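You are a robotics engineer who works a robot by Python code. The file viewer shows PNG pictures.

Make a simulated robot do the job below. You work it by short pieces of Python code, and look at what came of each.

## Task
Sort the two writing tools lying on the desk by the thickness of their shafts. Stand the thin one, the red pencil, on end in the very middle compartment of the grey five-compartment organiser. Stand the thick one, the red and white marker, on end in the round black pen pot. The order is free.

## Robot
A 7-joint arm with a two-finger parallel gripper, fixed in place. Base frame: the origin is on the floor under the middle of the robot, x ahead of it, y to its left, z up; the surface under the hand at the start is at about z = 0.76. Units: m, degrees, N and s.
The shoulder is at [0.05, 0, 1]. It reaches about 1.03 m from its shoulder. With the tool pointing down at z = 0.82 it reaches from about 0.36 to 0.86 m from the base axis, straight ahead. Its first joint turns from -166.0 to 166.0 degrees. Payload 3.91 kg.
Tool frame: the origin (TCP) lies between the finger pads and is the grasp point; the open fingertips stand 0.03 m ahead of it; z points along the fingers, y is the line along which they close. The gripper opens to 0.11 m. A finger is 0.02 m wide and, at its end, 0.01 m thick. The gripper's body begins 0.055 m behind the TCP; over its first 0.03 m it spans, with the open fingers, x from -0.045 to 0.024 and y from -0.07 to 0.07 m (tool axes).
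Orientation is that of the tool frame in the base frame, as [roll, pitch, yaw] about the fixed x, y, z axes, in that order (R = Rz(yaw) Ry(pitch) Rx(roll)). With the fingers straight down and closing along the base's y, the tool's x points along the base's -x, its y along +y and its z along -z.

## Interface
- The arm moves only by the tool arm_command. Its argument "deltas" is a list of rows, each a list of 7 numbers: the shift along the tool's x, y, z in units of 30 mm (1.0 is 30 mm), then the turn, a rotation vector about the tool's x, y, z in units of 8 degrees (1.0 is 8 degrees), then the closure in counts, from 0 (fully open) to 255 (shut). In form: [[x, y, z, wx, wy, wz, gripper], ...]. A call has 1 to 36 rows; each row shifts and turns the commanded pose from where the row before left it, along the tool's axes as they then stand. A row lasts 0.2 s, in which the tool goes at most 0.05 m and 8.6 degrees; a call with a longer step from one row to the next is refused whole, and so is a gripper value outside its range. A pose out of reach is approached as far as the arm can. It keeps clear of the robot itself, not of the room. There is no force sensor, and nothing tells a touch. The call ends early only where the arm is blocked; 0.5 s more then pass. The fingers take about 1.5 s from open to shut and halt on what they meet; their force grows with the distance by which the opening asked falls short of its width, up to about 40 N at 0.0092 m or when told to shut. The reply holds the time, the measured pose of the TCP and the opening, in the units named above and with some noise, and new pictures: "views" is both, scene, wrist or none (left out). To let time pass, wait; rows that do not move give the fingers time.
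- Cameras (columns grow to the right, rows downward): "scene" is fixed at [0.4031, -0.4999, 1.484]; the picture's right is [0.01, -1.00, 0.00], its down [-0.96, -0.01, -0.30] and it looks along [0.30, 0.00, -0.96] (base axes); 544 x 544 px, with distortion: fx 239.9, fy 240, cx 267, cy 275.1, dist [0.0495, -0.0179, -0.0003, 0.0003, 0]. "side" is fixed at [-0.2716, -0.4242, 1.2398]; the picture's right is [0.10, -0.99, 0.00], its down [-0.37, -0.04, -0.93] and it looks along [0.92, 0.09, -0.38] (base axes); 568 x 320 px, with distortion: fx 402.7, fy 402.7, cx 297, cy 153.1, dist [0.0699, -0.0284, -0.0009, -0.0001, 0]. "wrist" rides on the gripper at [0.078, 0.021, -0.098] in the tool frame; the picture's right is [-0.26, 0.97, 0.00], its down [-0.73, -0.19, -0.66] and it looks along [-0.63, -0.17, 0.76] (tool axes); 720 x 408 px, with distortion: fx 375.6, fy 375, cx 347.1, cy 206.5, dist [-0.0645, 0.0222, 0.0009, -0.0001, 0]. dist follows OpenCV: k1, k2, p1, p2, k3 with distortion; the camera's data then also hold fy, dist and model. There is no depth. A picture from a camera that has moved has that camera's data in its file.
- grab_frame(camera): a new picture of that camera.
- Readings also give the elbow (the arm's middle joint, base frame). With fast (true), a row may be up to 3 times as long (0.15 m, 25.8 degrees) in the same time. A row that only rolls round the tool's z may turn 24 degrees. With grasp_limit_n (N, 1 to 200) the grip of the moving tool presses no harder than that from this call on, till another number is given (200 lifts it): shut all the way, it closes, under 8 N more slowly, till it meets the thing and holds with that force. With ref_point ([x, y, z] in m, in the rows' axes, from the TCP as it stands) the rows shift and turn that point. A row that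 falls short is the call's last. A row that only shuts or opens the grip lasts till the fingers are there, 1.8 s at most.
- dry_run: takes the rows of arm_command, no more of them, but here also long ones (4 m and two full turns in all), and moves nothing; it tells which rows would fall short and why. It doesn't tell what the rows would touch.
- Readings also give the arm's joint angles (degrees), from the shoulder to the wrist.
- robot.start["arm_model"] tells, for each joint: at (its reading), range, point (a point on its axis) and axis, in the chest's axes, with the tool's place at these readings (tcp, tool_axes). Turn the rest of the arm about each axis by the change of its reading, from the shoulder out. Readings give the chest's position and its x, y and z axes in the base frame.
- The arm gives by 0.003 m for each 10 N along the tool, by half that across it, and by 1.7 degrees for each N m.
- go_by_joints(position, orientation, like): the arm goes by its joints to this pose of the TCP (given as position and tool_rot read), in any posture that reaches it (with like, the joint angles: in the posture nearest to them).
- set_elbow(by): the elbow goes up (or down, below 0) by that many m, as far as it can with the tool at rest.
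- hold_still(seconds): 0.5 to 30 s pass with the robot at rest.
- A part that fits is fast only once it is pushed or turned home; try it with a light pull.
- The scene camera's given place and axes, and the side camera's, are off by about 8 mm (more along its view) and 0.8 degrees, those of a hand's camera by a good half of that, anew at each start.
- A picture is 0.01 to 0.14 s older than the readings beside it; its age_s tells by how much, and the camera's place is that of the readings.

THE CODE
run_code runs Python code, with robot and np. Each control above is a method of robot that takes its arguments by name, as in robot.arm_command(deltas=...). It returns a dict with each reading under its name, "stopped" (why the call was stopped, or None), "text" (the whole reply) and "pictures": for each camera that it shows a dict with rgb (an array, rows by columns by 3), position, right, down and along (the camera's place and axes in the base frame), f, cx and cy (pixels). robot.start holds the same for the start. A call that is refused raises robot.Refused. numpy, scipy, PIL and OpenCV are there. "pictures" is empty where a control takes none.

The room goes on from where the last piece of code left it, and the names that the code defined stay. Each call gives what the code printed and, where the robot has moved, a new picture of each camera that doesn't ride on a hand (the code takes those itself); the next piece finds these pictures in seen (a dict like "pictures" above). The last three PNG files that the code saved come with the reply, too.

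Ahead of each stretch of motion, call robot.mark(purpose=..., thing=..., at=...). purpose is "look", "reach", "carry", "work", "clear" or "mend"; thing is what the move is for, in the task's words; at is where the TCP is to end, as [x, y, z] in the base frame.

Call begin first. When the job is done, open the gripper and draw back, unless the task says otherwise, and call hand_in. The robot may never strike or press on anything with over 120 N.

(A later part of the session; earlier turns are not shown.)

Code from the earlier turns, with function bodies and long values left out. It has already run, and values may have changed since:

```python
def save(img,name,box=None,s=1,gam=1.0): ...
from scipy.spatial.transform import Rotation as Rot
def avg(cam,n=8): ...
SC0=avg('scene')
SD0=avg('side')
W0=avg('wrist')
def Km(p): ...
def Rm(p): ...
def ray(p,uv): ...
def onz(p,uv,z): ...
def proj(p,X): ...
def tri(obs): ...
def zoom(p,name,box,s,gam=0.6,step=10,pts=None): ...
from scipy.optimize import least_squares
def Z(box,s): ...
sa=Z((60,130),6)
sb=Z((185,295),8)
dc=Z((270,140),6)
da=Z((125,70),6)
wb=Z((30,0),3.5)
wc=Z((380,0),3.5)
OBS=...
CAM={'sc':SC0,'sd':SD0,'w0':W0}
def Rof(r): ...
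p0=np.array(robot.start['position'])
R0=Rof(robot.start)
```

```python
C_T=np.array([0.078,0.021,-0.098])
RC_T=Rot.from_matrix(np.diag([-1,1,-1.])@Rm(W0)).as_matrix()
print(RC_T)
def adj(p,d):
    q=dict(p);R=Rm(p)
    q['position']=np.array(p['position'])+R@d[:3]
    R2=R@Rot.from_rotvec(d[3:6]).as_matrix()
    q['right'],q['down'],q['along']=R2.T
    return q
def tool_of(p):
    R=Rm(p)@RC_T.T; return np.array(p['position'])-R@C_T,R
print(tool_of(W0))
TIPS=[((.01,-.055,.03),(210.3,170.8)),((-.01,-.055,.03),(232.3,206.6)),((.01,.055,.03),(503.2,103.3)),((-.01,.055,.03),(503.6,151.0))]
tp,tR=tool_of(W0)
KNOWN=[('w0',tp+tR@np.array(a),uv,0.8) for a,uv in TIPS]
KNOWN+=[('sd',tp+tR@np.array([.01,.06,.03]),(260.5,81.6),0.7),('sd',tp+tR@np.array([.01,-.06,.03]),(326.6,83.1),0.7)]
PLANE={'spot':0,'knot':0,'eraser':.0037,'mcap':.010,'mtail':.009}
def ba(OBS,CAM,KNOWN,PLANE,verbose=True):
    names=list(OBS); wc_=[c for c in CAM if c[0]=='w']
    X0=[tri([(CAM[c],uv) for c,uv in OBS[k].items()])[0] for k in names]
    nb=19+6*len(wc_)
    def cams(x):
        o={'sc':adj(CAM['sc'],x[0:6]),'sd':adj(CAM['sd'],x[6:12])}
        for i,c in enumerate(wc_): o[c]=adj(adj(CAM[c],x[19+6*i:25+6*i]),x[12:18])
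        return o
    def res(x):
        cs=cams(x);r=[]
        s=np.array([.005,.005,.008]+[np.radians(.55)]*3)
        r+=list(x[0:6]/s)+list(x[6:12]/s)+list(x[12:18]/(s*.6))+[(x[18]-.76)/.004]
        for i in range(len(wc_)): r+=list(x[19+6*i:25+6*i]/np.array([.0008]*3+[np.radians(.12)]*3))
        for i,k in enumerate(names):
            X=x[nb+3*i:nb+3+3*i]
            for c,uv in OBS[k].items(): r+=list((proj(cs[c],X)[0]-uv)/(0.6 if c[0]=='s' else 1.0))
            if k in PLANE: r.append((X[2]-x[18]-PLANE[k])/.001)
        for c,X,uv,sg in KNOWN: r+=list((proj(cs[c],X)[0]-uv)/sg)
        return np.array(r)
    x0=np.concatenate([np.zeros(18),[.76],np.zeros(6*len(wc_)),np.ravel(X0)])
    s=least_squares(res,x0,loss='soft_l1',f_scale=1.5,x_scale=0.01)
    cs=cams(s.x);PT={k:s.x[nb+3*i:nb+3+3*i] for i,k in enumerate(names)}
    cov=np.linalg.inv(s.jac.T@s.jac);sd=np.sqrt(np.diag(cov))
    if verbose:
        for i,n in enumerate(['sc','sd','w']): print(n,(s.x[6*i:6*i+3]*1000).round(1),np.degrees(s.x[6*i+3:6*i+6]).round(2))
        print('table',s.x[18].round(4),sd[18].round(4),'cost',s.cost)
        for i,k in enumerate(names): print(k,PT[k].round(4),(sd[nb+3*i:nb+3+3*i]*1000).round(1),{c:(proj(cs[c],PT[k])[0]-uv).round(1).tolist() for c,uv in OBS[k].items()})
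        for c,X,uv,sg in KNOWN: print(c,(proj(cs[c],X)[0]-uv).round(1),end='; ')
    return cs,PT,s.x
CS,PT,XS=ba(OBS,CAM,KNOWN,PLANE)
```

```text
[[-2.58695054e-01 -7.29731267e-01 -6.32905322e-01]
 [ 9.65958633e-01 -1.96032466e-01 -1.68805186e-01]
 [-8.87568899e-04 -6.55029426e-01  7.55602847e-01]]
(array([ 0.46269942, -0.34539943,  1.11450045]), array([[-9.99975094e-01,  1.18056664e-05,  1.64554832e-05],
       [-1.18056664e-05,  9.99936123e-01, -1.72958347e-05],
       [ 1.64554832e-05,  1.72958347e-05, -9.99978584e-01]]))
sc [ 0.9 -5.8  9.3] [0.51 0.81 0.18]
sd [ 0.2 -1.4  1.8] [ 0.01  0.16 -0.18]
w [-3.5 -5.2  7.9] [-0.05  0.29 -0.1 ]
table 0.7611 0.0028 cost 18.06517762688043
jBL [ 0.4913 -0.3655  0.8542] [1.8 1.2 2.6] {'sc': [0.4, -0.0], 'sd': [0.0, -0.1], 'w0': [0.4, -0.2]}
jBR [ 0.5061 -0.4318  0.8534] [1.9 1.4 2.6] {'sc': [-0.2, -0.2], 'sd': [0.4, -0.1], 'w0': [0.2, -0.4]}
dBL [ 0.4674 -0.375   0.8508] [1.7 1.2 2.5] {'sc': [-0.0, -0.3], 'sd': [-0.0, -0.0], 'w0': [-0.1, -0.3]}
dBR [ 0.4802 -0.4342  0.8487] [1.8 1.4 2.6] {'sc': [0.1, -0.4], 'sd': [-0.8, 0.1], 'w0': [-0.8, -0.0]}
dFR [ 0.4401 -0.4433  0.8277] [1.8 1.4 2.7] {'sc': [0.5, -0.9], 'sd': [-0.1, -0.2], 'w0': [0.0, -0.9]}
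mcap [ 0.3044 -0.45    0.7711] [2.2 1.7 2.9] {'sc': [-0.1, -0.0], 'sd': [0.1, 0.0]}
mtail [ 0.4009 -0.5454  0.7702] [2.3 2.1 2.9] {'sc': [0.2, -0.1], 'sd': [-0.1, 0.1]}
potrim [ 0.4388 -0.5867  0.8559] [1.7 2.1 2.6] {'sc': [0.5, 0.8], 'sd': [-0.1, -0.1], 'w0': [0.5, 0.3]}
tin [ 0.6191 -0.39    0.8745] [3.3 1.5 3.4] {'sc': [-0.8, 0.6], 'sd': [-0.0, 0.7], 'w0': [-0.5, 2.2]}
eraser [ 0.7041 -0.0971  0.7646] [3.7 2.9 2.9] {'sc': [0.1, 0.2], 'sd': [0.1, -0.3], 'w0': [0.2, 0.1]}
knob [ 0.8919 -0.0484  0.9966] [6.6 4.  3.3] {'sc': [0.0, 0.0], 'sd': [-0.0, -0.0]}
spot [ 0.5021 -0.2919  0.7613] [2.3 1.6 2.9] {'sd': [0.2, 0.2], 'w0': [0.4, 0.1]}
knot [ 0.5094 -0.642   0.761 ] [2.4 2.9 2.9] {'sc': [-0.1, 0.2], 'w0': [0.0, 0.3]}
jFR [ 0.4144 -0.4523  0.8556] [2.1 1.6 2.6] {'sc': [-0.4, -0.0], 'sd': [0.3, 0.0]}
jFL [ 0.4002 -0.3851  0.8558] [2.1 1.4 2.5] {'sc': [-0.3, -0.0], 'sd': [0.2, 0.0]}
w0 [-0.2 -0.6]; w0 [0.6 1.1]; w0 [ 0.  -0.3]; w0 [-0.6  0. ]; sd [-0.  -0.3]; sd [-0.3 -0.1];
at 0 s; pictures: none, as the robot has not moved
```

```python
sc,sd,w0=CS['sc'],CS['sd'],CS['w0'];ZT=XS[18]
print('pencil tip',onz(sc,sa(703,537),ZT+.0037), 'side pt',onz(sd,da(688,593),ZT+.0037),onz(w0,wc(385,750),ZT+.0037))
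print('wall', [onz(sc,uv,ZT).round(3) for uv in [sa(505,130),sa(860,450),sa(1100,670),(301,297),(416,409)]])
print('wall w', [onz(w0,uv,ZT).round(3) for uv in [wb(0,245),wb(400,410),wb(950,645)]])
def fitcirc(obs,x0):
    # horizontal circle from outline points in several cams
    def res(x):
        r=[]
        for p,uv in obs:
            X=onz(p,uv,x[2]); o,d=ray(p,uv)
            th=np.linspace(0,2*np.pi,720);C=np.c_[x[0]+x[3]*np.cos(th),x[1]+x[3]*np.sin(th),np.full(720,x[2])]
            r.append(np.min(np.linalg.norm(proj(p,C)-uv,axis=1)))
        return r
    s=least_squares(res,x0,diff_step=1e-3,x_scale=.01);return s.x.round(4),np.round(s.fun,1)
print('jug rim',fitcirc([(sc,sa(*a)) for a in [(688,575),(640,660),(540,699),(450,660),(600,472),(660,510)]]+[(sd,da(*a)) for a in [(935,225),(860,253),(770,255),(850,195)]]+[(w0,wc(*a)) for a in [(301,930),(440,1017),(380,830),(520,786),(600,972)]],[.69,-.24,.96,.05]))
print('jug base',fitcirc([(sc,sa(*a)) for a in [(720,877),(640,858),(800,850)]]+[(sd,da(*a)) for a in [(830,728),(730,705),(930,705)]]+[(w0,wc(*a)) for a in [(330,388),(240,405),(170,470)]],[.69,-.24,.765,.055]))
print('kettle lid',fitcirc([(sc,sa(*a)) for a in [(320,150),(280,235),(170,272),(60,240),(28,180),(220,50)]]+[(sd,da(*a)) for a in [(404,105),(645,97),(520,130)]],[.89,-.05,.97,.06]))
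print('kettle base',[onz(sd,da(*a),ZT).round(3) for a in [(385,520),(440,553),(530,562),(620,553),(688,538)]],[onz(sc,sa(*a),ZT).round(3) for a in [(260,505),(400,595),(598,410)]])
print('k switch',tri([(sc,sa(298,615)),(w0,wc(878,596)),(sd,da(415,515))]))
print('k handle top',tri([(sc,sa(285,275)),(sd,da(590,162))]),'mid',tri([(sc,sa(340,345)),(sd,da(655,215))]),'low',tri([(sc,sa(510,520)),(sd,da(668,440))]))
print('green rim',fitcirc([(sd,da(*a)) for a in [(261,620),(474,592),(370,645),(370,565)]]+[(w0,wc(*a)) for a in [(782,170),(870,250),(1000,205),(1105,40),(830,50)]],[.55,-.1,.855,.04]))
print('green handle',tri([(sd,da(552,715)),(w0,wc(580,70))]))
print('white rim',fitcirc([(sd,da(*a)) for a in [(68,525),(273,497),(170,545),(170,475)]]+[(w0,wc(*a)) for a in [(1131,370),(1180,425),(1160,290)]],[.62,.0,.855,.04]))
print('pot rim',fitcirc([(sd,dc(*a)) for a in [(755,370),(1010,402),(900,450),(860,327)]]+[(w0,wb(*a)) for a in [(63,160),(160,62),(300,130),(372,260),(270,352),(120,280)]],[.44,-.587,.855,.04]))
print('lamp base',onz(sc,(356,426),ZT+.02))
```

```text
pencil tip [ 0.8322356  -0.20931574  0.76478422] side pt [ 0.76411969 -0.15581379  0.76478422] [ 0.8263341  -0.20826963  0.76478422]
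wall [array([ 1.109, -0.061,  0.761]), array([ 0.892, -0.29 ,  0.761]), array([ 0.756, -0.43 ,  0.761]), array([ 0.57 , -0.613,  0.761]), array([ 0.273, -0.9  ,  0.761])]
wall w [array([ 0.443, -0.741,  0.761]), array([ 0.537, -0.641,  0.761]), array([ 0.696, -0.479,  0.761])]
jug rim (array([ 0.6914, -0.2382,  0.968 ,  0.0492]), array([0.5, 0.1, 0.2, 0.4, 0.4, 0.2, 0.2, 0.8, 0.6, 0.3, 0.4, 1.3, 0.3,
       0.2, 1. ]))
jug base (array([ 0.6945, -0.2394,  0.7658,  0.0608]), array([0.4, 1.1, 0.3, 0.5, 0.3, 0. , 1. , 0.8, 0.1]))
kettle lid (array([ 0.8853, -0.0579,  0.9707,  0.0584]), array([0.4, 1. , 0.4, 0.6, 0.4, 0.1, 0.4, 0.2, 0.2]))
kettle base [array([0.845, 0.022, 0.761]), array([ 0.807, -0.02 ,  0.761]), array([ 0.8  , -0.068,  0.761]), array([ 0.816, -0.109,  0.761]), array([ 0.839, -0.138,  0.761])] [array([0.85 , 0.034, 0.761]), array([ 0.796, -0.05 ,  0.761]), array([ 0.915, -0.14 ,  0.761])]
k switch (array([ 0.76167153, -0.02655586,  0.79932077]), [0.0013, 0.0021, 0.0009])
k handle top (array([ 0.84266365, -0.09926161,  0.95352116]), [0.0002, 0.0002]) mid (array([ 0.81519026, -0.12935625,  0.94068548]), [0.0088, 0.0088]) low (array([ 0.80263043, -0.13963458,  0.82805183]), [0.0005, 0.0005])
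green rim (array([ 0.5429, -0.089 ,  0.8559,  0.0378]), array([0.3, 0.7, 0.1, 0.1, 0.4, 0.7, 0.5, 0.3, 0.4]))
green handle (array([ 0.52373379, -0.16507281,  0.82203456]), [0.0015, 0.0015])
white rim (array([0.6208, 0.0212, 0.8593, 0.0402]), array([0.1, 0.3, 0.2, 0.3, 0.2, 0.3, 0.2]))
pot rim (array([ 0.4412, -0.5879,  0.8562,  0.0389]), array([0.9, 0.6, 0.9, 0.1, 0.1, 0.3, 1.1, 0.4, 0.3, 0.5]))
lamp base [ 0.2381888  -0.73231903  0.78108422]
at 0 s; pictures: none, as the robot has not moved
```

```python
def T(a,p=tp,R=tR): return p+np.array(a)@R.T
pts=proj(sc,T([C_T,[0,0,-.136],[0,0,-.205],[0.024,-.056,-.055],[-0.045,-.056,-.055],[0.024,-.056,-.11],[-.024,-.056,-.11]]))
print(pts)
zoom(SC0,'a.png',(0,200,220,440),5,0.45,10,pts)
pts=proj(sd,T([C_T,[0.024,-.056,-.055],[0.024,.056,-.055],[0.024,.056,-.11]]));print(pts)
zoom(SD0,'b.png',(240,0,350,50),10,0.45,10,pts)
zoom(SD0,'c.png',(400,0,568,320),3.5,0.5,20)
print('spout',tri([(sc,sa(418,525)),(sd,da(695,210))]))
print('jug handle',tri([(w0,wc(62,690)),(sd,da(1048,420))]))
print('org corners',[onz(sc,sb(*a),.855).round(3) for a in [(525,128),(583,425),(150,528)]],onz(w0,wb(1185,100),.855))
print('notebook',[onz(sc,uv,ZT+.012).round(3) for uv in [(193,389),(252,447),(210,506),(150,440)]])
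```

```text
[[ 84.04195258 381.9772767 ]
 [ 98.54379132 295.49845994]
 [ 29.72876428 272.30663814]
 [183.91689632 329.04306717]
 [189.62290909 275.98079316]
 [166.81162233 324.22624628]
 [172.67087679 279.21720419]]
[[274.71465339   7.8042778 ]
 [325.34952143  34.31703647]
 [259.63510757  33.32121597]
 [258.46929192  -1.75736858]]
spout (array([ 0.71645614, -0.18085514,  0.96639731]), [0.0004, 0.0004])
jug handle (array([ 0.63333545, -0.33978805,  0.90790756]), [0.0004, 0.0004])
org corners [array([ 0.513, -0.465,  0.855]), array([ 0.422, -0.485,  0.855]), array([ 0.392, -0.354,  0.855])] [ 0.48124934 -0.33305342  0.855     ]
notebook [array([ 0.32 , -0.315,  0.773]), array([ 0.191, -0.473,  0.773]), array([ 0.078, -0.379,  0.773]), array([ 0.208, -0.221,  0.773])]
at 0 s; pictures: a.png, b.png, c.png
```

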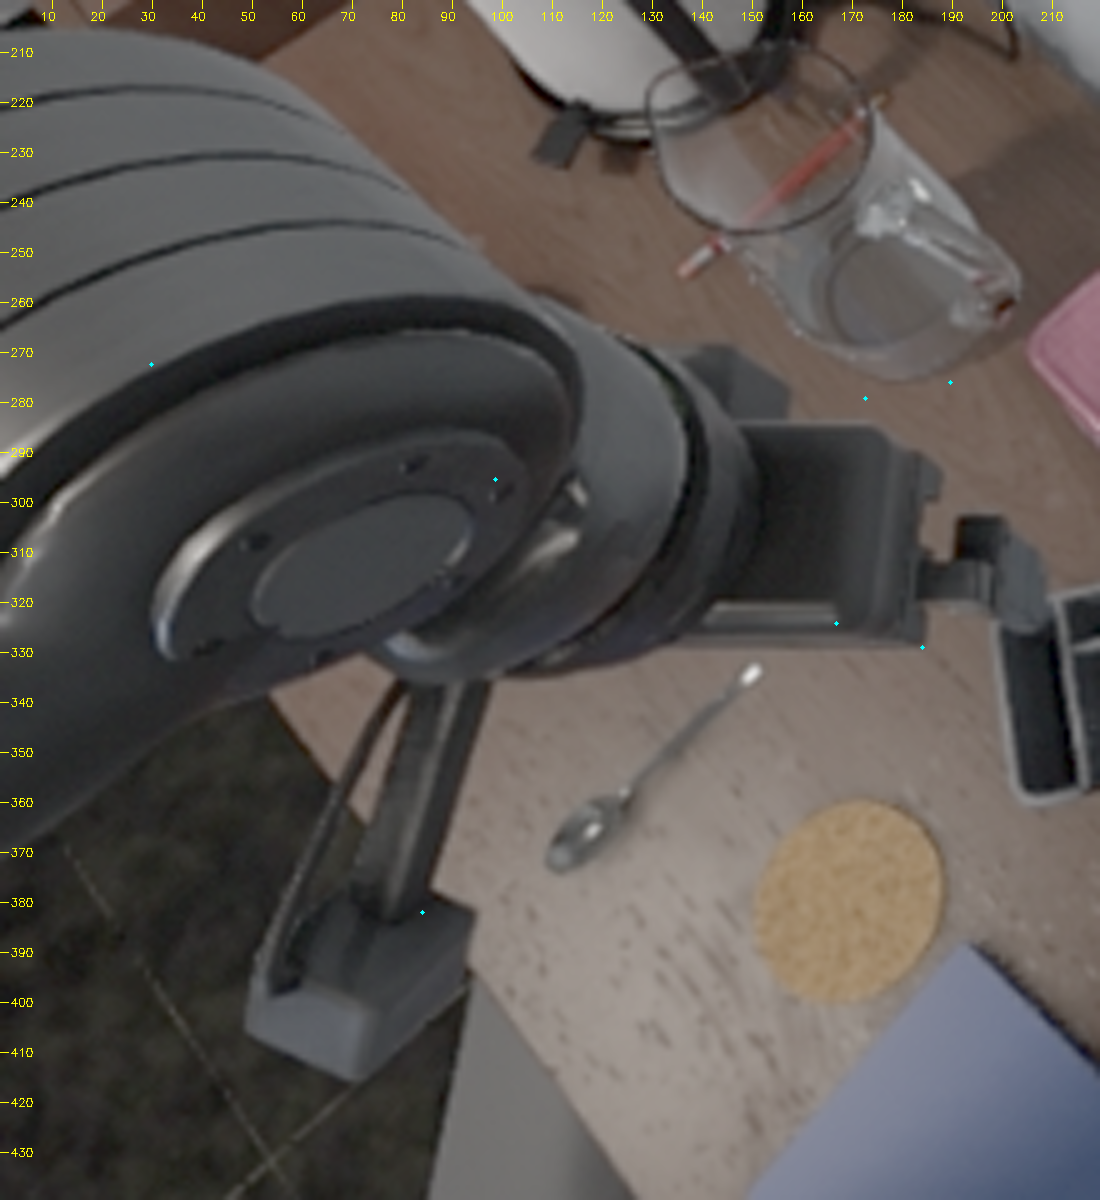

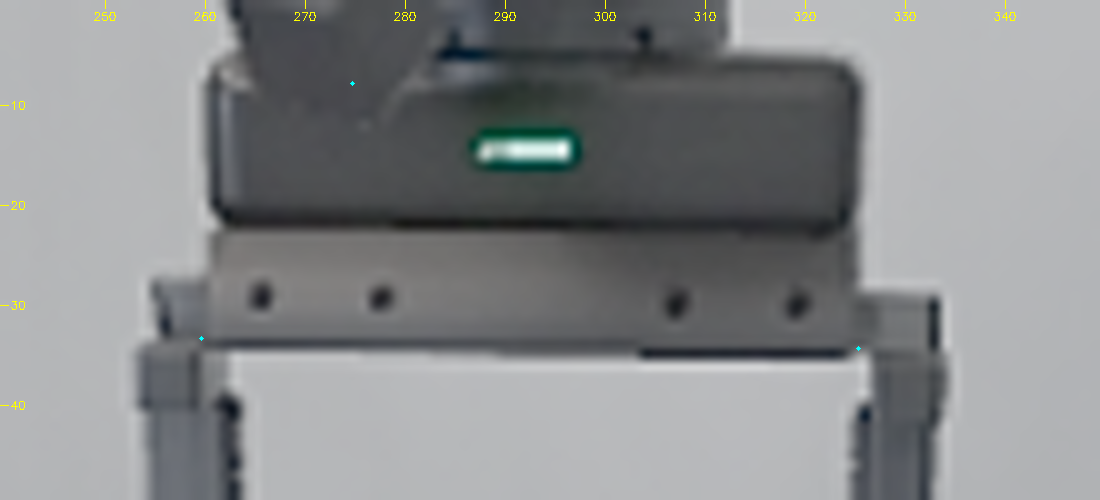

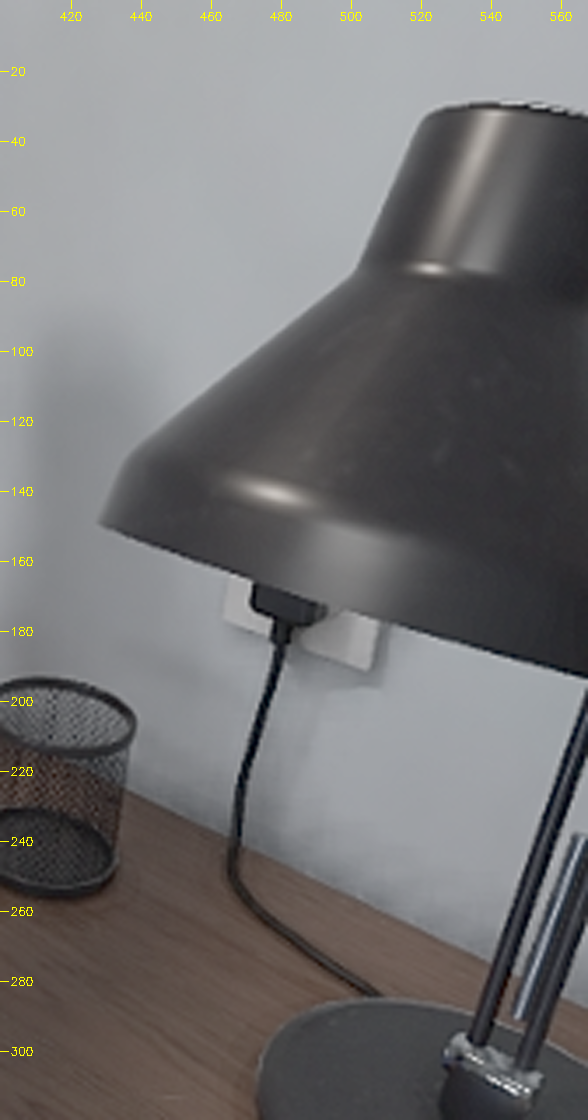

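```python
from scipy.spatial.transform import Slerp
ez=np.array([0,0,1.])
def unit(v): v=np.array(v,float); return v/np.linalg.norm(v)
def az(d): return np.array([np.cos(np.radians(d)),np.sin(np.radians(d)),0])
def ori(azim,tilt,cam_up):
    h=az(azim);t=np.radians(tilt);z=np.sin(t)*h-np.cos(t)*ez;x=np.cos(t)*h+np.sin(t)*ez
    if not cam_up:x=-x
    return np.array([x,np.cross(z,x),z]).T
def cnt(g): return float(np.clip(255*(1-g/.11),0,255))
AM=robot.start['arm_model'];CH=np.array([0,0,1.])
def fk(q):
    R=np.eye(3);t=np.zeros(3);P=[];A=[]
    for i in range(7):
        a=unit(AM['axis'][i]);p=np.array(AM['point'][i]);P.append(R@p+t+CH);A.append(R@a)
        Ri=Rot.from_rotvec(a*np.radians(q[i]-AM['at'][i])).as_matrix()
        t=R@(p-Ri@p)+t;R=R@Ri
    return R@np.array(AM['tcp'])+t+CH,R@np.array(AM['tool_axes']).T,np.array(P),np.array(A)
def ikstep(q,p,R,n=20):
    q=np.array(q,float)
    for _ in range(n):
        pp,RR,P,A=fk(q);e=np.r_[p-pp,Rot.from_matrix(R@RR.T).as_rotvec()]
        if np.abs(e).max()<1e-5:break
        J=np.r_[np.cross(A,pp-P).T,A.T];q+=np.degrees(J.T@np.linalg.solve(J@J.T+1e-5*np.eye(6),e))
    return q
def boxpts(x,y,z,st=.006):
    g=[np.linspace(a,b,max(2,int(abs(b-a)/st)+1)) for a,b in (x,y,z)]
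    G=np.stack(np.meshgrid(*g,indexing='ij'),-1);m=np.ones(G.shape[:3],bool);m[1:-1,1:-1,1:-1]=False;return G[m]
def cylpts(r,z0,z1,st=.008):
    th=np.arange(0,2*np.pi,st/r);return np.array([[r*np.cos(a),r*np.sin(a),z] for z in np.linspace(z0,z1,int(abs(z1-z0)/st)+2) for a in th])
HAND={'body':boxpts((-.025,.025),(-.057,.057),(-.107,-.055)),'conn':boxpts((-.045,-.024),(-.025,.025),(-.10,-.062)),
 'cam':np.r_[C_T+boxpts((-.016,.016),(-.016,.016),(-.036,.002))@RC_T.T,np.linspace([.04,.011,-.12],[.09,.024,-.125],8)],
 'wrist':cylpts(.048,-.26,-.107)}
def handpts(g):
    H=dict(HAND);f=[]
    for s in(-1,1):
        f+=[boxpts((-.01,.01),(s*g/2,s*(g/2+.01)),(0,.03),.005),boxpts((-.011,.011),(s*g/2,s*(g/2+.015)),(-.055,0),.005)]
    H['fing']=np.vstack(f);return H
def sd_cyl(X,c,r0,r1,z0,z1):
    r=np.hypot(X[:,0]-c[0],X[:,1]-c[1])-np.interp(X[:,2],[z0,z1],[r0,r1]);h=np.maximum(X[:,2]-z1,z0-X[:,2])
    return np.hypot(np.maximum(r,0),np.maximum(h,0))+np.minimum(np.maximum(r,h),0)
def sd_cap(X,a,b,r):
    a=np.array(a);b=np.array(b);t=np.clip((X-a)@(b-a)/((b-a)@(b-a)),0,1);return np.linalg.norm(X-a-t[:,None]*(b-a),axis=1)-r
def sd_box(X,c,yaw,h):
    q=np.abs((X-np.array(c))@Rot.from_euler('z',yaw,degrees=True).as_matrix())-np.array(h)
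    return np.linalg.norm(np.maximum(q,0),axis=1)+np.minimum(q.max(1),0)
OB={'desk':lambda X:X[:,2]-ZT,'wall':lambda X:(1.18-(X[:,0]-X[:,1]))/1.4142,
'jug':lambda X:np.minimum(sd_cyl(X,(.693,-.239),.062,.051,.76,.97),sd_cap(X,(.70,-.215,.94),(.712,-.19,.96),.012)),
'jugh':lambda X:sd_cap(X,(.645,-.325,.84),(.645,-.325,.93),.02),
'kettle':lambda X:np.minimum(sd_cyl(X,(.885,-.058),.078,.062,.76,.98),sd_cyl(X,(.885,-.058),.088,.088,.76,.795)),
'khandle':lambda X:np.minimum(sd_cap(X,(.803,-.14,.828),(.812,-.132,.93),.012),sd_cap(X,(.812,-.132,.93),(.843,-.099,.954),.012)),
'kswitch':lambda X:sd_cap(X,(.768,-.028,.798),(.81,-.04,.80),.012),
'green':lambda X:np.minimum(sd_cyl(X,(.543,-.089),.04,.04,.76,.857),sd_cap(X,(.526,-.155,.79),(.526,-.155,.835),.014)),
'white':lambda X:sd_cyl(X,(.621,.021),.042,.042,.76,.861),
'tin':lambda X:sd_cyl(X,(.619,-.39),.048,.048,.76,.877),
'org':lambda X:sd_box(X,(.453,-.409,.808),12.3,(.051,.07,.048)),
'pot':lambda X:sd_cyl(X,(.441,-.588),.042,.042,.76,.858),
'note':lambda X:sd_box(X,(.199,-.347,.767),50,(.102,.074,.008)),
'lamp':lambda X:np.minimum(sd_cyl(X,(.085,-.59),.11,.06,1.05,1.24),np.minimum(sd_cap(X,(.238,-.732,.78),(.29,-.79,1.08),.02),sd_cap(X,(.29,-.79,1.08),(.09,-.6,1.2),.02))),
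'charger':lambda X:sd_cap(X,(.66,-.47,.93),(.68,-.49,.93),.045)}
def clear(p,R,g,q=None,extra=None):
    H={k:(p+v@R.T,0) for k,v in handpts(g).items()}
    if extra is not None:H['held']=(p+extra[0]@R.T,extra[1])
    if q is not None:
        _,_,P,A=fk(q)
        H['j6']=(np.linspace(P[5]-.035*A[5],P[5]+.035*A[5],5),.055);H['fore']=(np.linspace(P[3],P[5],12),.07)
    return {(k,o):float(f(X).min()-r) for k,(X,r) in H.items() for o,f in OB.items()}
def worst(path,q0=None,n=6,extra=None,skip=()):
    W={};q=q0
    for i,(p,R,g) in enumerate(path):
        if q is not None:q=ikstep(q,p,R)
        for k,v in clear(p,R,g,q,extra).items():
            if k not in skip and (k not in W or v<W[k][0]):W[k]=(v,i)
    print([(k,round(v[0],3),v[1]) for k,v in sorted(W.items(),key=lambda kv:kv[1][0])[:n]])
    if q is not None:print('q end',q.round(0))
    return q
def ease(n):
    v=np.minimum(1,np.minimum(np.arange(1,n+1),np.arange(n,0,-1))/3.);return np.cumsum(v)/v.sum()
def timed(fun,vmax=.035,wmax=7.8,nmin=2):
    # fun(s)->(p,R,g), s in 0..1; rows evenly in a mixed path length, eased at the ends
    S=np.linspace(0,1,241);Q=[fun(s) for s in S]
    d=[max(np.linalg.norm(b[0]-a[0])/vmax,np.degrees(Rot.from_matrix(a[1].T@b[1]).magnitude())/wmax,1e-9) for a,b in zip(Q,Q[1:])]
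    L=np.r_[0,np.cumsum(d)];n=nmin
    while np.diff(np.r_[0,ease(n)]).max()*L[-1]>1:n+=1
    return [fun(np.interp(e*L[-1],L,S)) for e in ease(n)]
def bez(P,s):
    P=np.array(P,float)
    while len(P)>1:P=P[:-1]*(1-s)+P[1:]*s
    return P[0]
def slerp(A,B,s): return A@Rot.from_rotvec(Rot.from_matrix(A.T@B).as_rotvec()*s).as_matrix()
def sm(s,a,b): t=np.clip((s-a)/(b-a),0,1);return t*t*(3-2*t)
CMD=[np.array([.4627,-.3450,1.1148]),np.diag([-1.,1,-1]),.11]
def rows(path,start=None):
    p,R=(start or CMD)[:2];o=[]
    for p2,R2,g in path:
        o.append([*(R.T@(p2-p)/.03),*(np.degrees(Rot.from_matrix(R.T@R2).as_rotvec())/8),cnt(g)]);p,R=p2,R2
    return [[float(x) for x in r] for r in o]
LOG=[]
def go(path,**kw):
    global CMD,Q
    r=robot.arm_command(deltas=rows(path),**kw);CMD=list(path[-1]);Q=np.array(r['joint angles']);LOG.append((CMD,r))
    print(r['text']);print('cmd',CMD[0].round(4),'err mm',((np.array(r['position'])-CMD[0])*1000).round(1),'rot err',np.degrees(Rot.from_matrix(CMD[1].T@Rof(r)).as_rotvec()).round(2));return r
Q=np.array(robot.start['joint angles'])
mc,mt=PT['mcap'],PT['mtail'];dm=unit([*(mt-mc)[:2],0]);azm=np.degrees(np.arctan2(dm[1],dm[0]));print(azm,np.linalg.norm(mt-mc))
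RG=ori(azm,35,False)
corner=np.r_[(mc+dm*.016)[:2],ZT+.003];pG=corner-RG@np.array([.01,0,.03]);print(pG)
pPre=pG-RG[:,2]*.075+ez*.01
p_s,R_s=CMD[0],CMD[1]
path1=timed(lambda s:(bez([p_s,pPre-RG[:,2]*.06+ez*.05,pPre],s),slerp(R_s,RG,sm(s,0,.95)),.11+(.05-.11)*sm(s,0,.6)))
print(len(path1));q1=worst(path1,Q);q2=worst([(pG,RG,.05)],q1)
print(robot.dry_run(deltas=rows(path1+[(pG,RG,.05)]))['text'])
```

```text
-44.702490522639486 0.13565425993917712
[ 0.30940649 -0.45489931  0.79439455]
13
[(('j6', 'lamp'), 0.073, 12), (('fing', 'note'), 0.074, 12), (('fing', 'desk'), 0.074, 12), (('fing', 'org'), 0.079, 12), (('fore', 'lamp'), 0.092, 12), (('body', 'lamp'), 0.104, 9)]
q end [  74.   19.    8.  137.  131.   14. -152.]
[(('fing', 'desk'), 0.003, 0), (('cam', 'note'), 0.037, 0), (('cam', 'desk'), 0.051, 0), (('body', 'note'), 0.055, 0), (('fing', 'org'), 0.056, 0), (('body', 'org'), 0.057, 0)]
q end [  65.   32.    0.  131.  145.   20. -164.]
every row is in reach
at 0 s; pictures: scene, side
```

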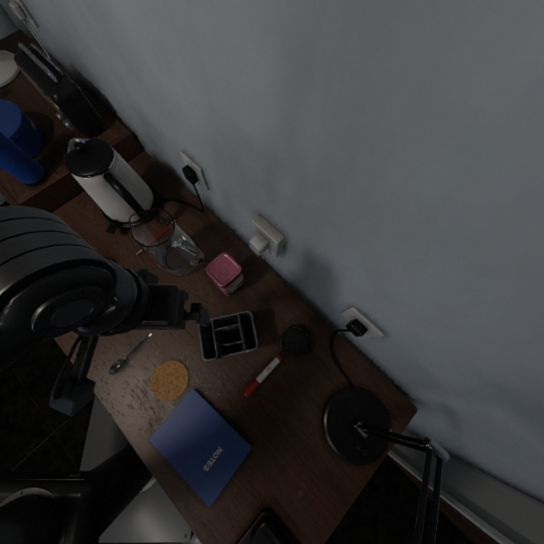

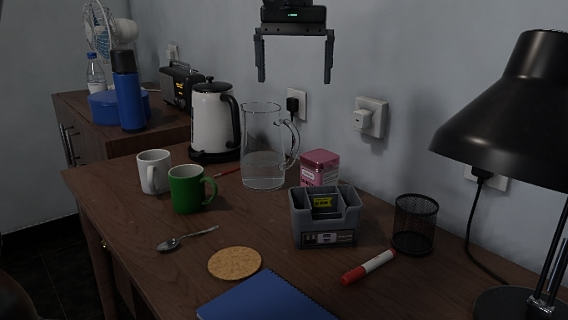

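```python
RNG=np.array(AM['range'])
def ik_fix(p,R,q3=0,seeds=30):
    out=[];rs=np.random.RandomState(0)
    for i in range(seeds):
        q0=np.r_[np.degrees(np.arctan2(-p[1],p[0])),30,q3,110,rs.uniform(-170,170),rs.choice([-35,35]),rs.uniform(-170,170)]
        def res(q):
            pp,RR,_,_=fk(q);return np.r_[(p-pp)*5,Rot.from_matrix(R@RR.T).as_rotvec(),(q[2]-q3)*.02]
        s=least_squares(res,q0);q=(s.x+180)%360-180
        if s.cost<1e-9 and q[3]>0 and not any(np.abs(q-o).max()<1 for o in out):out.append(q)
        if len(out)==2:break
    return [o.round(0) for o in out]
pot=np.array([.441,-.588]);org=np.array([.455,-.409])
pe=PT['eraser'];ptip=np.array([.830,-.209,ZT+.0037]);dp=unit([*(ptip-pe)[:2],0]);azp=np.degrees(np.arctan2(dp[1],dp[0]));print(azp)
for th in (35,):
    R=ori(azm,th,False);print('m pre',th,ik_fix(pPre,R,0),'\n grasp',ik_fix(pG,R,0))
    for a in(-60,-75,-90,-100):
        R=ori(a,90-th,True);p=np.r_[pot,ZT+.115]-.03*R[:,2];print('m place',a,ik_fix(p,R));worst([(p,R,.035)],ik_fix(p,R)[0],5)
for th in (15,20,25,30):
    R=ori(azp,th,True);c=np.r_[(pe+dp*.022)[:2],ZT+.001];p=c-R@np.array([-.01,0,.03]);print('p grasp',th,ik_fix(p,R));worst([(p,R,.03)],ik_fix(p,R)[0],9)
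for a in (-45,-70,-90,-20):
    R=ori(a,65,False);p=np.r_[org,ZT+.15]-.03*R[:,2];print('p place',a,ik_fix(p,R));worst([(p,R,.035)],ik_fix(p,R)[0],5)
print({k:v for k,v in robot.dry_run(deltas=rows(path1)).items() if k!='pictures'})
```

```text
-41.64811212157338
m pre 35 [array([ 67.,  19.,   0., 137., -54., -16.,  35.]), array([  67.,   19.,    0.,  137.,  126.,   16., -145.])] 
 grasp [array([ 65.,  32.,   0., 131., -35., -20.,  17.]), array([  65.,   32.,    0.,  131.,  145.,   20., -163.])]
m place -60 [array([ 55.,  34.,   0., 114.,  11., -23., 173.]), array([  55.,   34.,    0.,  114., -169.,   23.,   -7.])]
[(('fing', 'pot'), 0.01, 0), (('conn', 'org'), 0.036, 0), (('body', 'org'), 0.049, 0), (('fing', 'org'), 0.06, 0), (('body', 'pot'), 0.063, 0)]
q end [ 55.  34.   0. 114.  11. -23. 173.]
m place -75 [array([ 50.,  35.,   0., 111.,  50., -27., 149.]), array([  50.,   35.,    0.,  111., -130.,   27.,  -31.])]
[(('fing', 'pot'), 0.01, 0), (('conn', 'org'), 0.036, 0), (('body', 'org'), 0.051, 0), (('wrist', 'org'), 0.06, 0), (('body', 'pot'), 0.063, 0)]
q end [ 50.  35.   0. 111.  50. -27. 149.]
m place -90 [array([ 45.,  37.,   0., 106.,  77., -36., 135.]), array([  45.,   37.,    0.,  106., -103.,   36.,  -45.])]
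[(('fing', 'pot'), 0.01, 0), (('conn', 'org'), 0.036, 0), (('body', 'org'), 0.051, 0), (('wrist', 'org'), 0.059, 0), (('body', 'pot'), 0.063, 0)]
q end [ 45.  37.  -0. 106.  77. -36. 135.]
m place -100 [array([ 43.,  40.,   0., 101.,  91., -43., 130.]), array([ 43.,  40.,   0., 101., -89.,  43., -50.])]
[(('fing', 'pot'), 0.01, 0), (('conn', 'org'), 0.036, 0), (('body', 'org'), 0.049, 0), (('wrist', 'org'), 0.059, 0), (('fing', 'org'), 0.06, 0)]
q end [ 43.  40.  -0. 101.  91. -43. 130.]
p grasp 15 [array([   7.,   47.,    0.,   90.,  -16.,   32., -132.]), array([  7.,  47.,   0.,  90., 164., -32.,  48.])]
[(('fing', 'desk'), 0.001, 0), (('cam', 'jug'), 0.016, 0), (('body', 'jug'), 0.02, 0), (('j6', 'jug'), 0.024, 0), (('fing', 'jug'), 0.037, 0), (('fore', 'jug'), 0.038, 0), (('cam', 'khandle'), 0.04, 0), (('wrist', 'jug'), 0.043, 0), (('body', 'kswitch'), 0.046, 0)]
q end [   7.   47.    0.   90.  -16.   32. -132.]
p grasp 20 [array([   6.,   46.,    0.,   93.,  -26.,   27., -122.]), array([  6.,  46.,   0.,  93., 154., -27.,  58.])]
[(('fing', 'desk'), 0.001, 0), (('cam', 'jug'), 0.015, 0), (('body', 'jug'), 0.025, 0), (('fing', 'jug'), 0.038, 0), (('j6', 'jug'), 0.039, 0), (('cam', 'khandle'), 0.044, 0), (('conn', 'white'), 0.045, 0), (('wrist', 'white'), 0.046, 0), (('body', 'kswitch'), 0.046, 0)]
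q end [   6.   46.   -0.   93.  -26.   27. -122.]
p grasp 25 [array([  5.,  45.,   0.,  96., 140., -23.,  72.]), array([   5.,   45.,    0.,   96.,  -40.,   23., -108.])]
[(('fing', 'desk'), 0.001, 0), (('cam', 'jug'), 0.013, 0), (('body', 'jug'), 0.031, 0), (('wrist', 'white'), 0.034, 0), (('conn', 'white'), 0.035, 0), (('fing', 'jug'), 0.038, 0), (('body', 'kswitch'), 0.045, 0), (('j6', 'white'), 0.049, 0), (('cam', 'khandle'), 0.052, 0)]
q end [  5.  45.  -0.  96. 140. -23.  72.]
p grasp 30 [array([  4.,  45.,   0.,  99., 122., -21.,  90.]), array([  4.,  45.,   0.,  99., -58.,  21., -90.])]
[(('fing', 'desk'), 0.001, 0), (('cam', 'jug'), 0.016, 0), (('wrist', 'white'), 0.022, 0), (('conn', 'white'), 0.026, 0), (('j6', 'white'), 0.037, 0), (('body', 'jug'), 0.038, 0), (('fing', 'jug'), 0.039, 0), (('body', 'white'), 0.041, 0), (('fore', 'white'), 0.042, 0)]
q end [  4.  45.  -0.  99. 122. -21.  90.]
p place -45 [array([  45.,   22.,    0.,  139.,  179.,   46., -180.]), array([ 45.,  22.,   0., 139.,  -1., -46.,   0.])]
[(('fing', 'org'), 0.046, 0), (('cam', 'org'), 0.062, 0), (('body', 'org'), 0.068, 0), (('wrist', 'org'), 0.09, 0), (('cam', 'note'), 0.102, 0)]
q end [  45.   22.   -0.  139.  179.   46. -180.]
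p place -70 [array([  32.,   24.,    0.,  134., -132.,   49.,  162.]), array([ 32.,  24.,   0., 134.,  48., -49., -18.])]
[(('fing', 'org'), 0.046, 0), (('body', 'org'), 0.069, 0), (('cam', 'org'), 0.076, 0), (('fing', 'tin'), 0.095, 0), (('wrist', 'org'), 0.1, 0)]
q end [  32.   24.    0.  134. -132.   49.  162.]
p place -90 [array([  26.,   29.,    0.,  125., -101.,   56.,  151.]), array([ 26.,  29.,   0., 125.,  79., -56., -29.])]
[(('fing', 'org'), 0.046, 0), (('cam', 'org'), 0.068, 0), (('body', 'org'), 0.069, 0), (('cam', 'green'), 0.076, 0), (('fing', 'tin'), 0.092, 0)]
q end [  26.   29.   -0.  125. -101.   56.  151.]
p place -20 [array([ 59.,  24.,   0., 134., -49., -49.,  18.]), array([  59.,   24.,    0.,  134.,  132.,   49., -162.])]
[(('fing', 'org'), 0.046, 0), (('cam', 'org'), 0.065, 0), (('body', 'org'), 0.069, 0), (('cam', 'note'), 0.092, 0), (('wrist', 'org'), 0.096, 0)]
q end [ 59.  24.   0. 134. -49. -49.  18.]
{'stopped': None, 'text': 'every row is in reach', 'every row is in reach': ''}
at 0 s; pictures: scene, side
```

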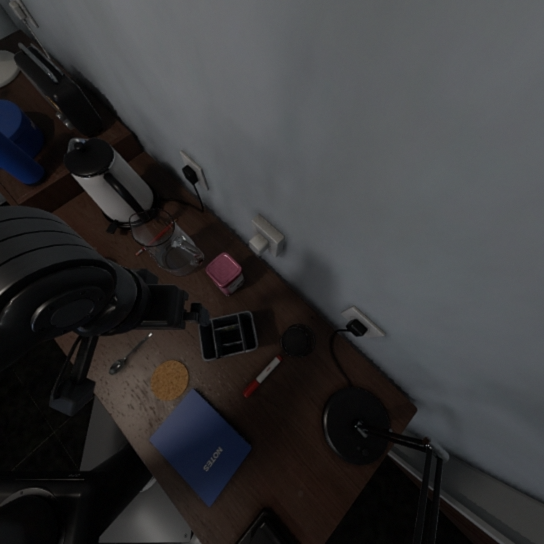

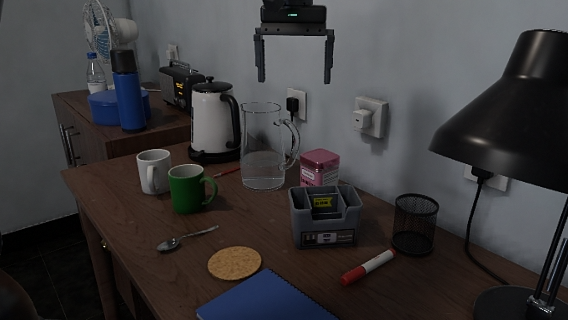

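```python
qPre=ikstep([67,19,0,137,-54,-16,35],pPre,RG);print(qPre.round(1))
def jpath(qa,qb,g,n=25): return [(*fk(qa+(qb-qa)*s)[:2],g) for s in np.linspace(0,1,n)]
def jworst(qa,qb,g,n=6,extra=None):
    W={}
    for i,s in enumerate(np.linspace(0,1,25)):
        q=qa+(qb-qa)*s;p,R,_,_=fk(q)
        for k,v in clear(p,R,g,q,extra).items():
            if k not in W or v<W[k][0]:W[k]=(v,i)
    L=sorted(W.items(),key=lambda kv:kv[1][0]);print([(k,round(v[0],3),v[1]) for k,v in L[:n]]);return L[0][1][0]
m=jworst(Q,qPre,.11);print(np.array([p for p,_,_ in jpath(Q,qPre,.11,7)]).round(3))
def eul(R): return [float(a) for a in Rot.from_matrix(R).as_euler('xyz',degrees=True)]
def goj(p,R,like):
    global CMD,Q
    r=robot.go_by_joints(position=[float(a) for a in p],orientation=eul(R),like=[float(a) for a in like]);CMD=[p,R,CMD[2]];Q=np.array(r['joint angles']);LOG.append((CMD,r))
    print(r['text']);print('err mm',((np.array(r['position'])-CMD[0])*1000).round(1),'rot err',np.degrees(Rot.from_matrix(CMD[1].T@Rof(r)).as_rotvec()).round(2));return r
if m>.035:
    robot.mark(purpose='reach',thing='the red and white marker',at=[float(a) for a in pG])
    goj(pPre,RG,qPre)
    W1=avg('wrist',6);print(tool_of(W1));save(W1['rgb'],'a.png',None,2,.7)
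```

```text
[ 6.690e+01  1.910e+01 -1.000e-01  1.372e+02 -5.420e+01 -1.560e+01
  3.460e+01]
[(('fing', 'org'), 0.053, 17), (('fing', 'note'), 0.073, 24), (('j6', 'lamp'), 0.073, 23), (('fing', 'desk'), 0.074, 24), (('fore', 'lamp'), 0.089, 22), (('body', 'lamp'), 0.097, 17)]
[[ 0.462 -0.345  1.115]
 [ 0.425 -0.406  1.061]
 [ 0.384 -0.451  1.013]
 [ 0.347 -0.477  0.971]
 [ 0.317 -0.482  0.931]
 [ 0.294 -0.465  0.895]
 [ 0.279 -0.425  0.866]]
clock: 2.6
position: [0.2795, -0.4238, 0.8652]
tool_rot: [179.9, 35.0, 135.3]
finger_gap: 0.1099
joint angles: [67.9, 19.0, 0.9, 137.2, -54.7, -15.3, 34.9]
elbow: [0.1196, -0.1623, 1.3835]
chest position: [0.0008, 0.0002, 1.0004]
chest axes: [[1.0, -0.0002, 0.0], [0.0002, 1.0, 0.0], [0.0, 0.0, 1.0]]
err mm [ 0.7  0.8 -0.6] rot err [-0.1  0.  -0. ]
(array([ 0.27907198, -0.42446084,  0.8664901 ]), array([[-0.58380953,  0.70151476,  0.40884331],
       [ 0.5756358 ,  0.71261668, -0.40098267],
       [-0.57258506,  0.00129137, -0.81984093]]))
at 3 s; pictures: scene, side, a.png
```

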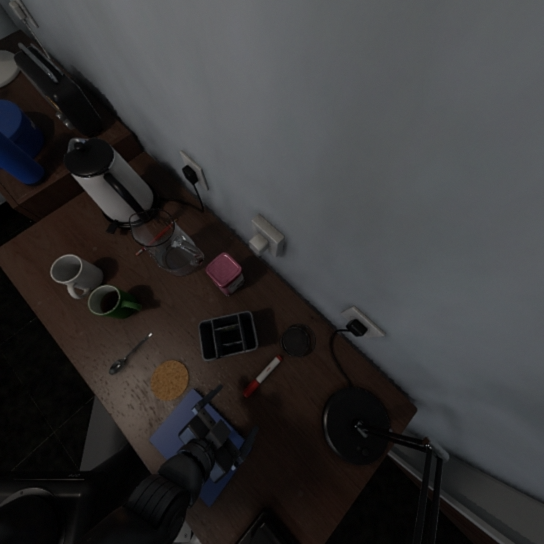

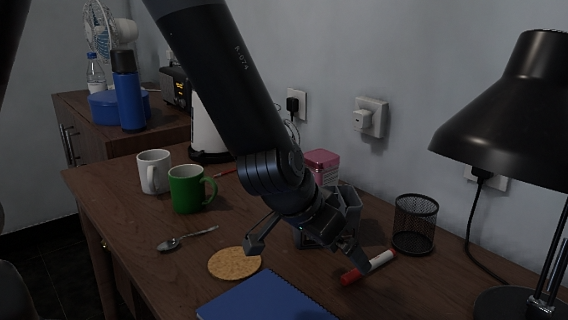

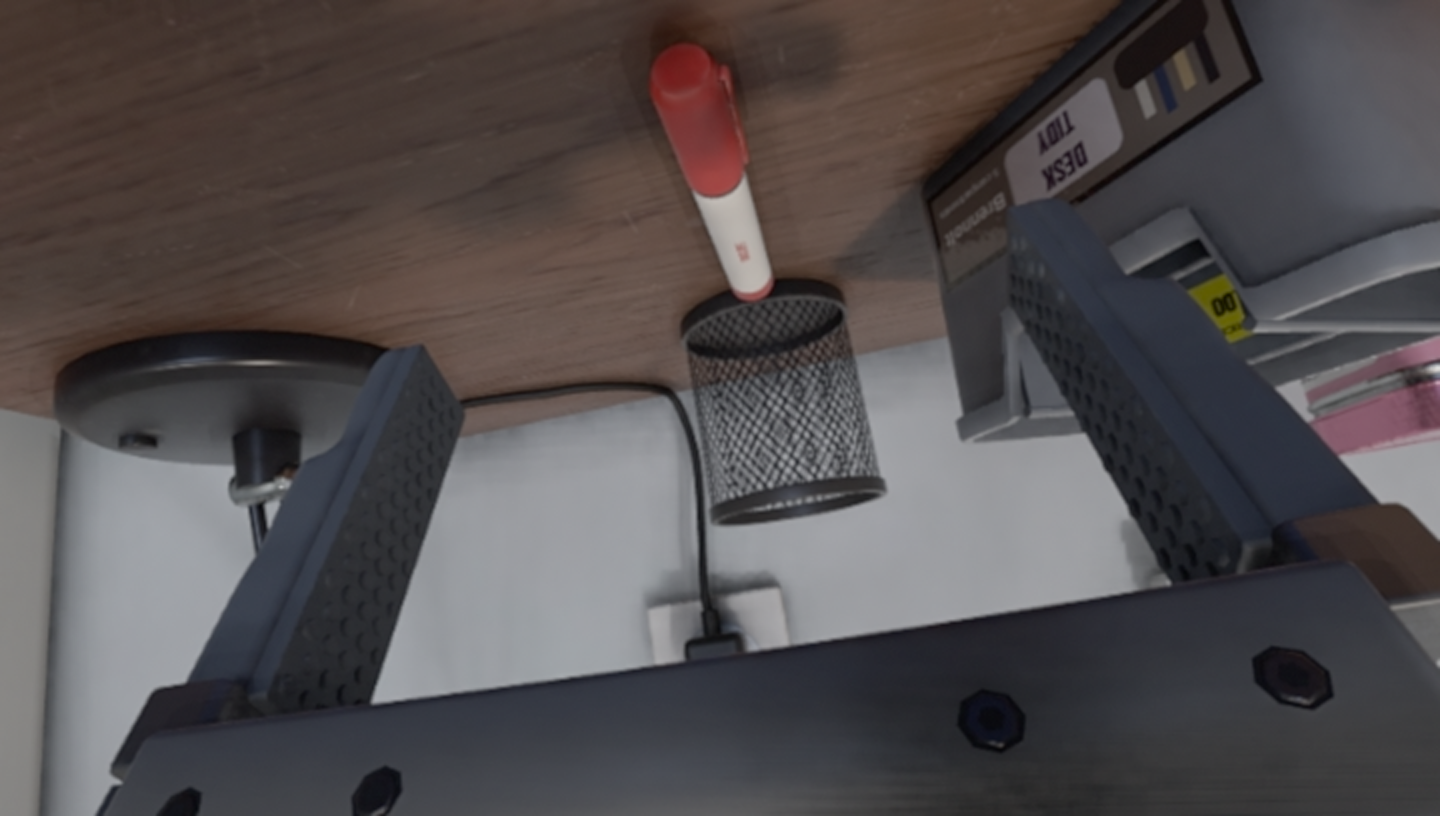

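```python
SC1=avg('scene');SD1=avg('side')
zoom(W1,'a.png',(300,10,460,170),7,.7,10,proj(adj(W1,XS[12:18]),[mc,mt]))
zoom(W1,'b.png',(320,0,720,280),3.5,.6,20,proj(adj(W1,XS[12:18]),[PT['potrim'],PT['jFL'],PT['jFR'],PT['dFR']]))
zoom(SC1,'c.png',(160,370,280,490),9,.5,10)
```

```text
at 3 s; pictures: a.png, b.png, c.png
```

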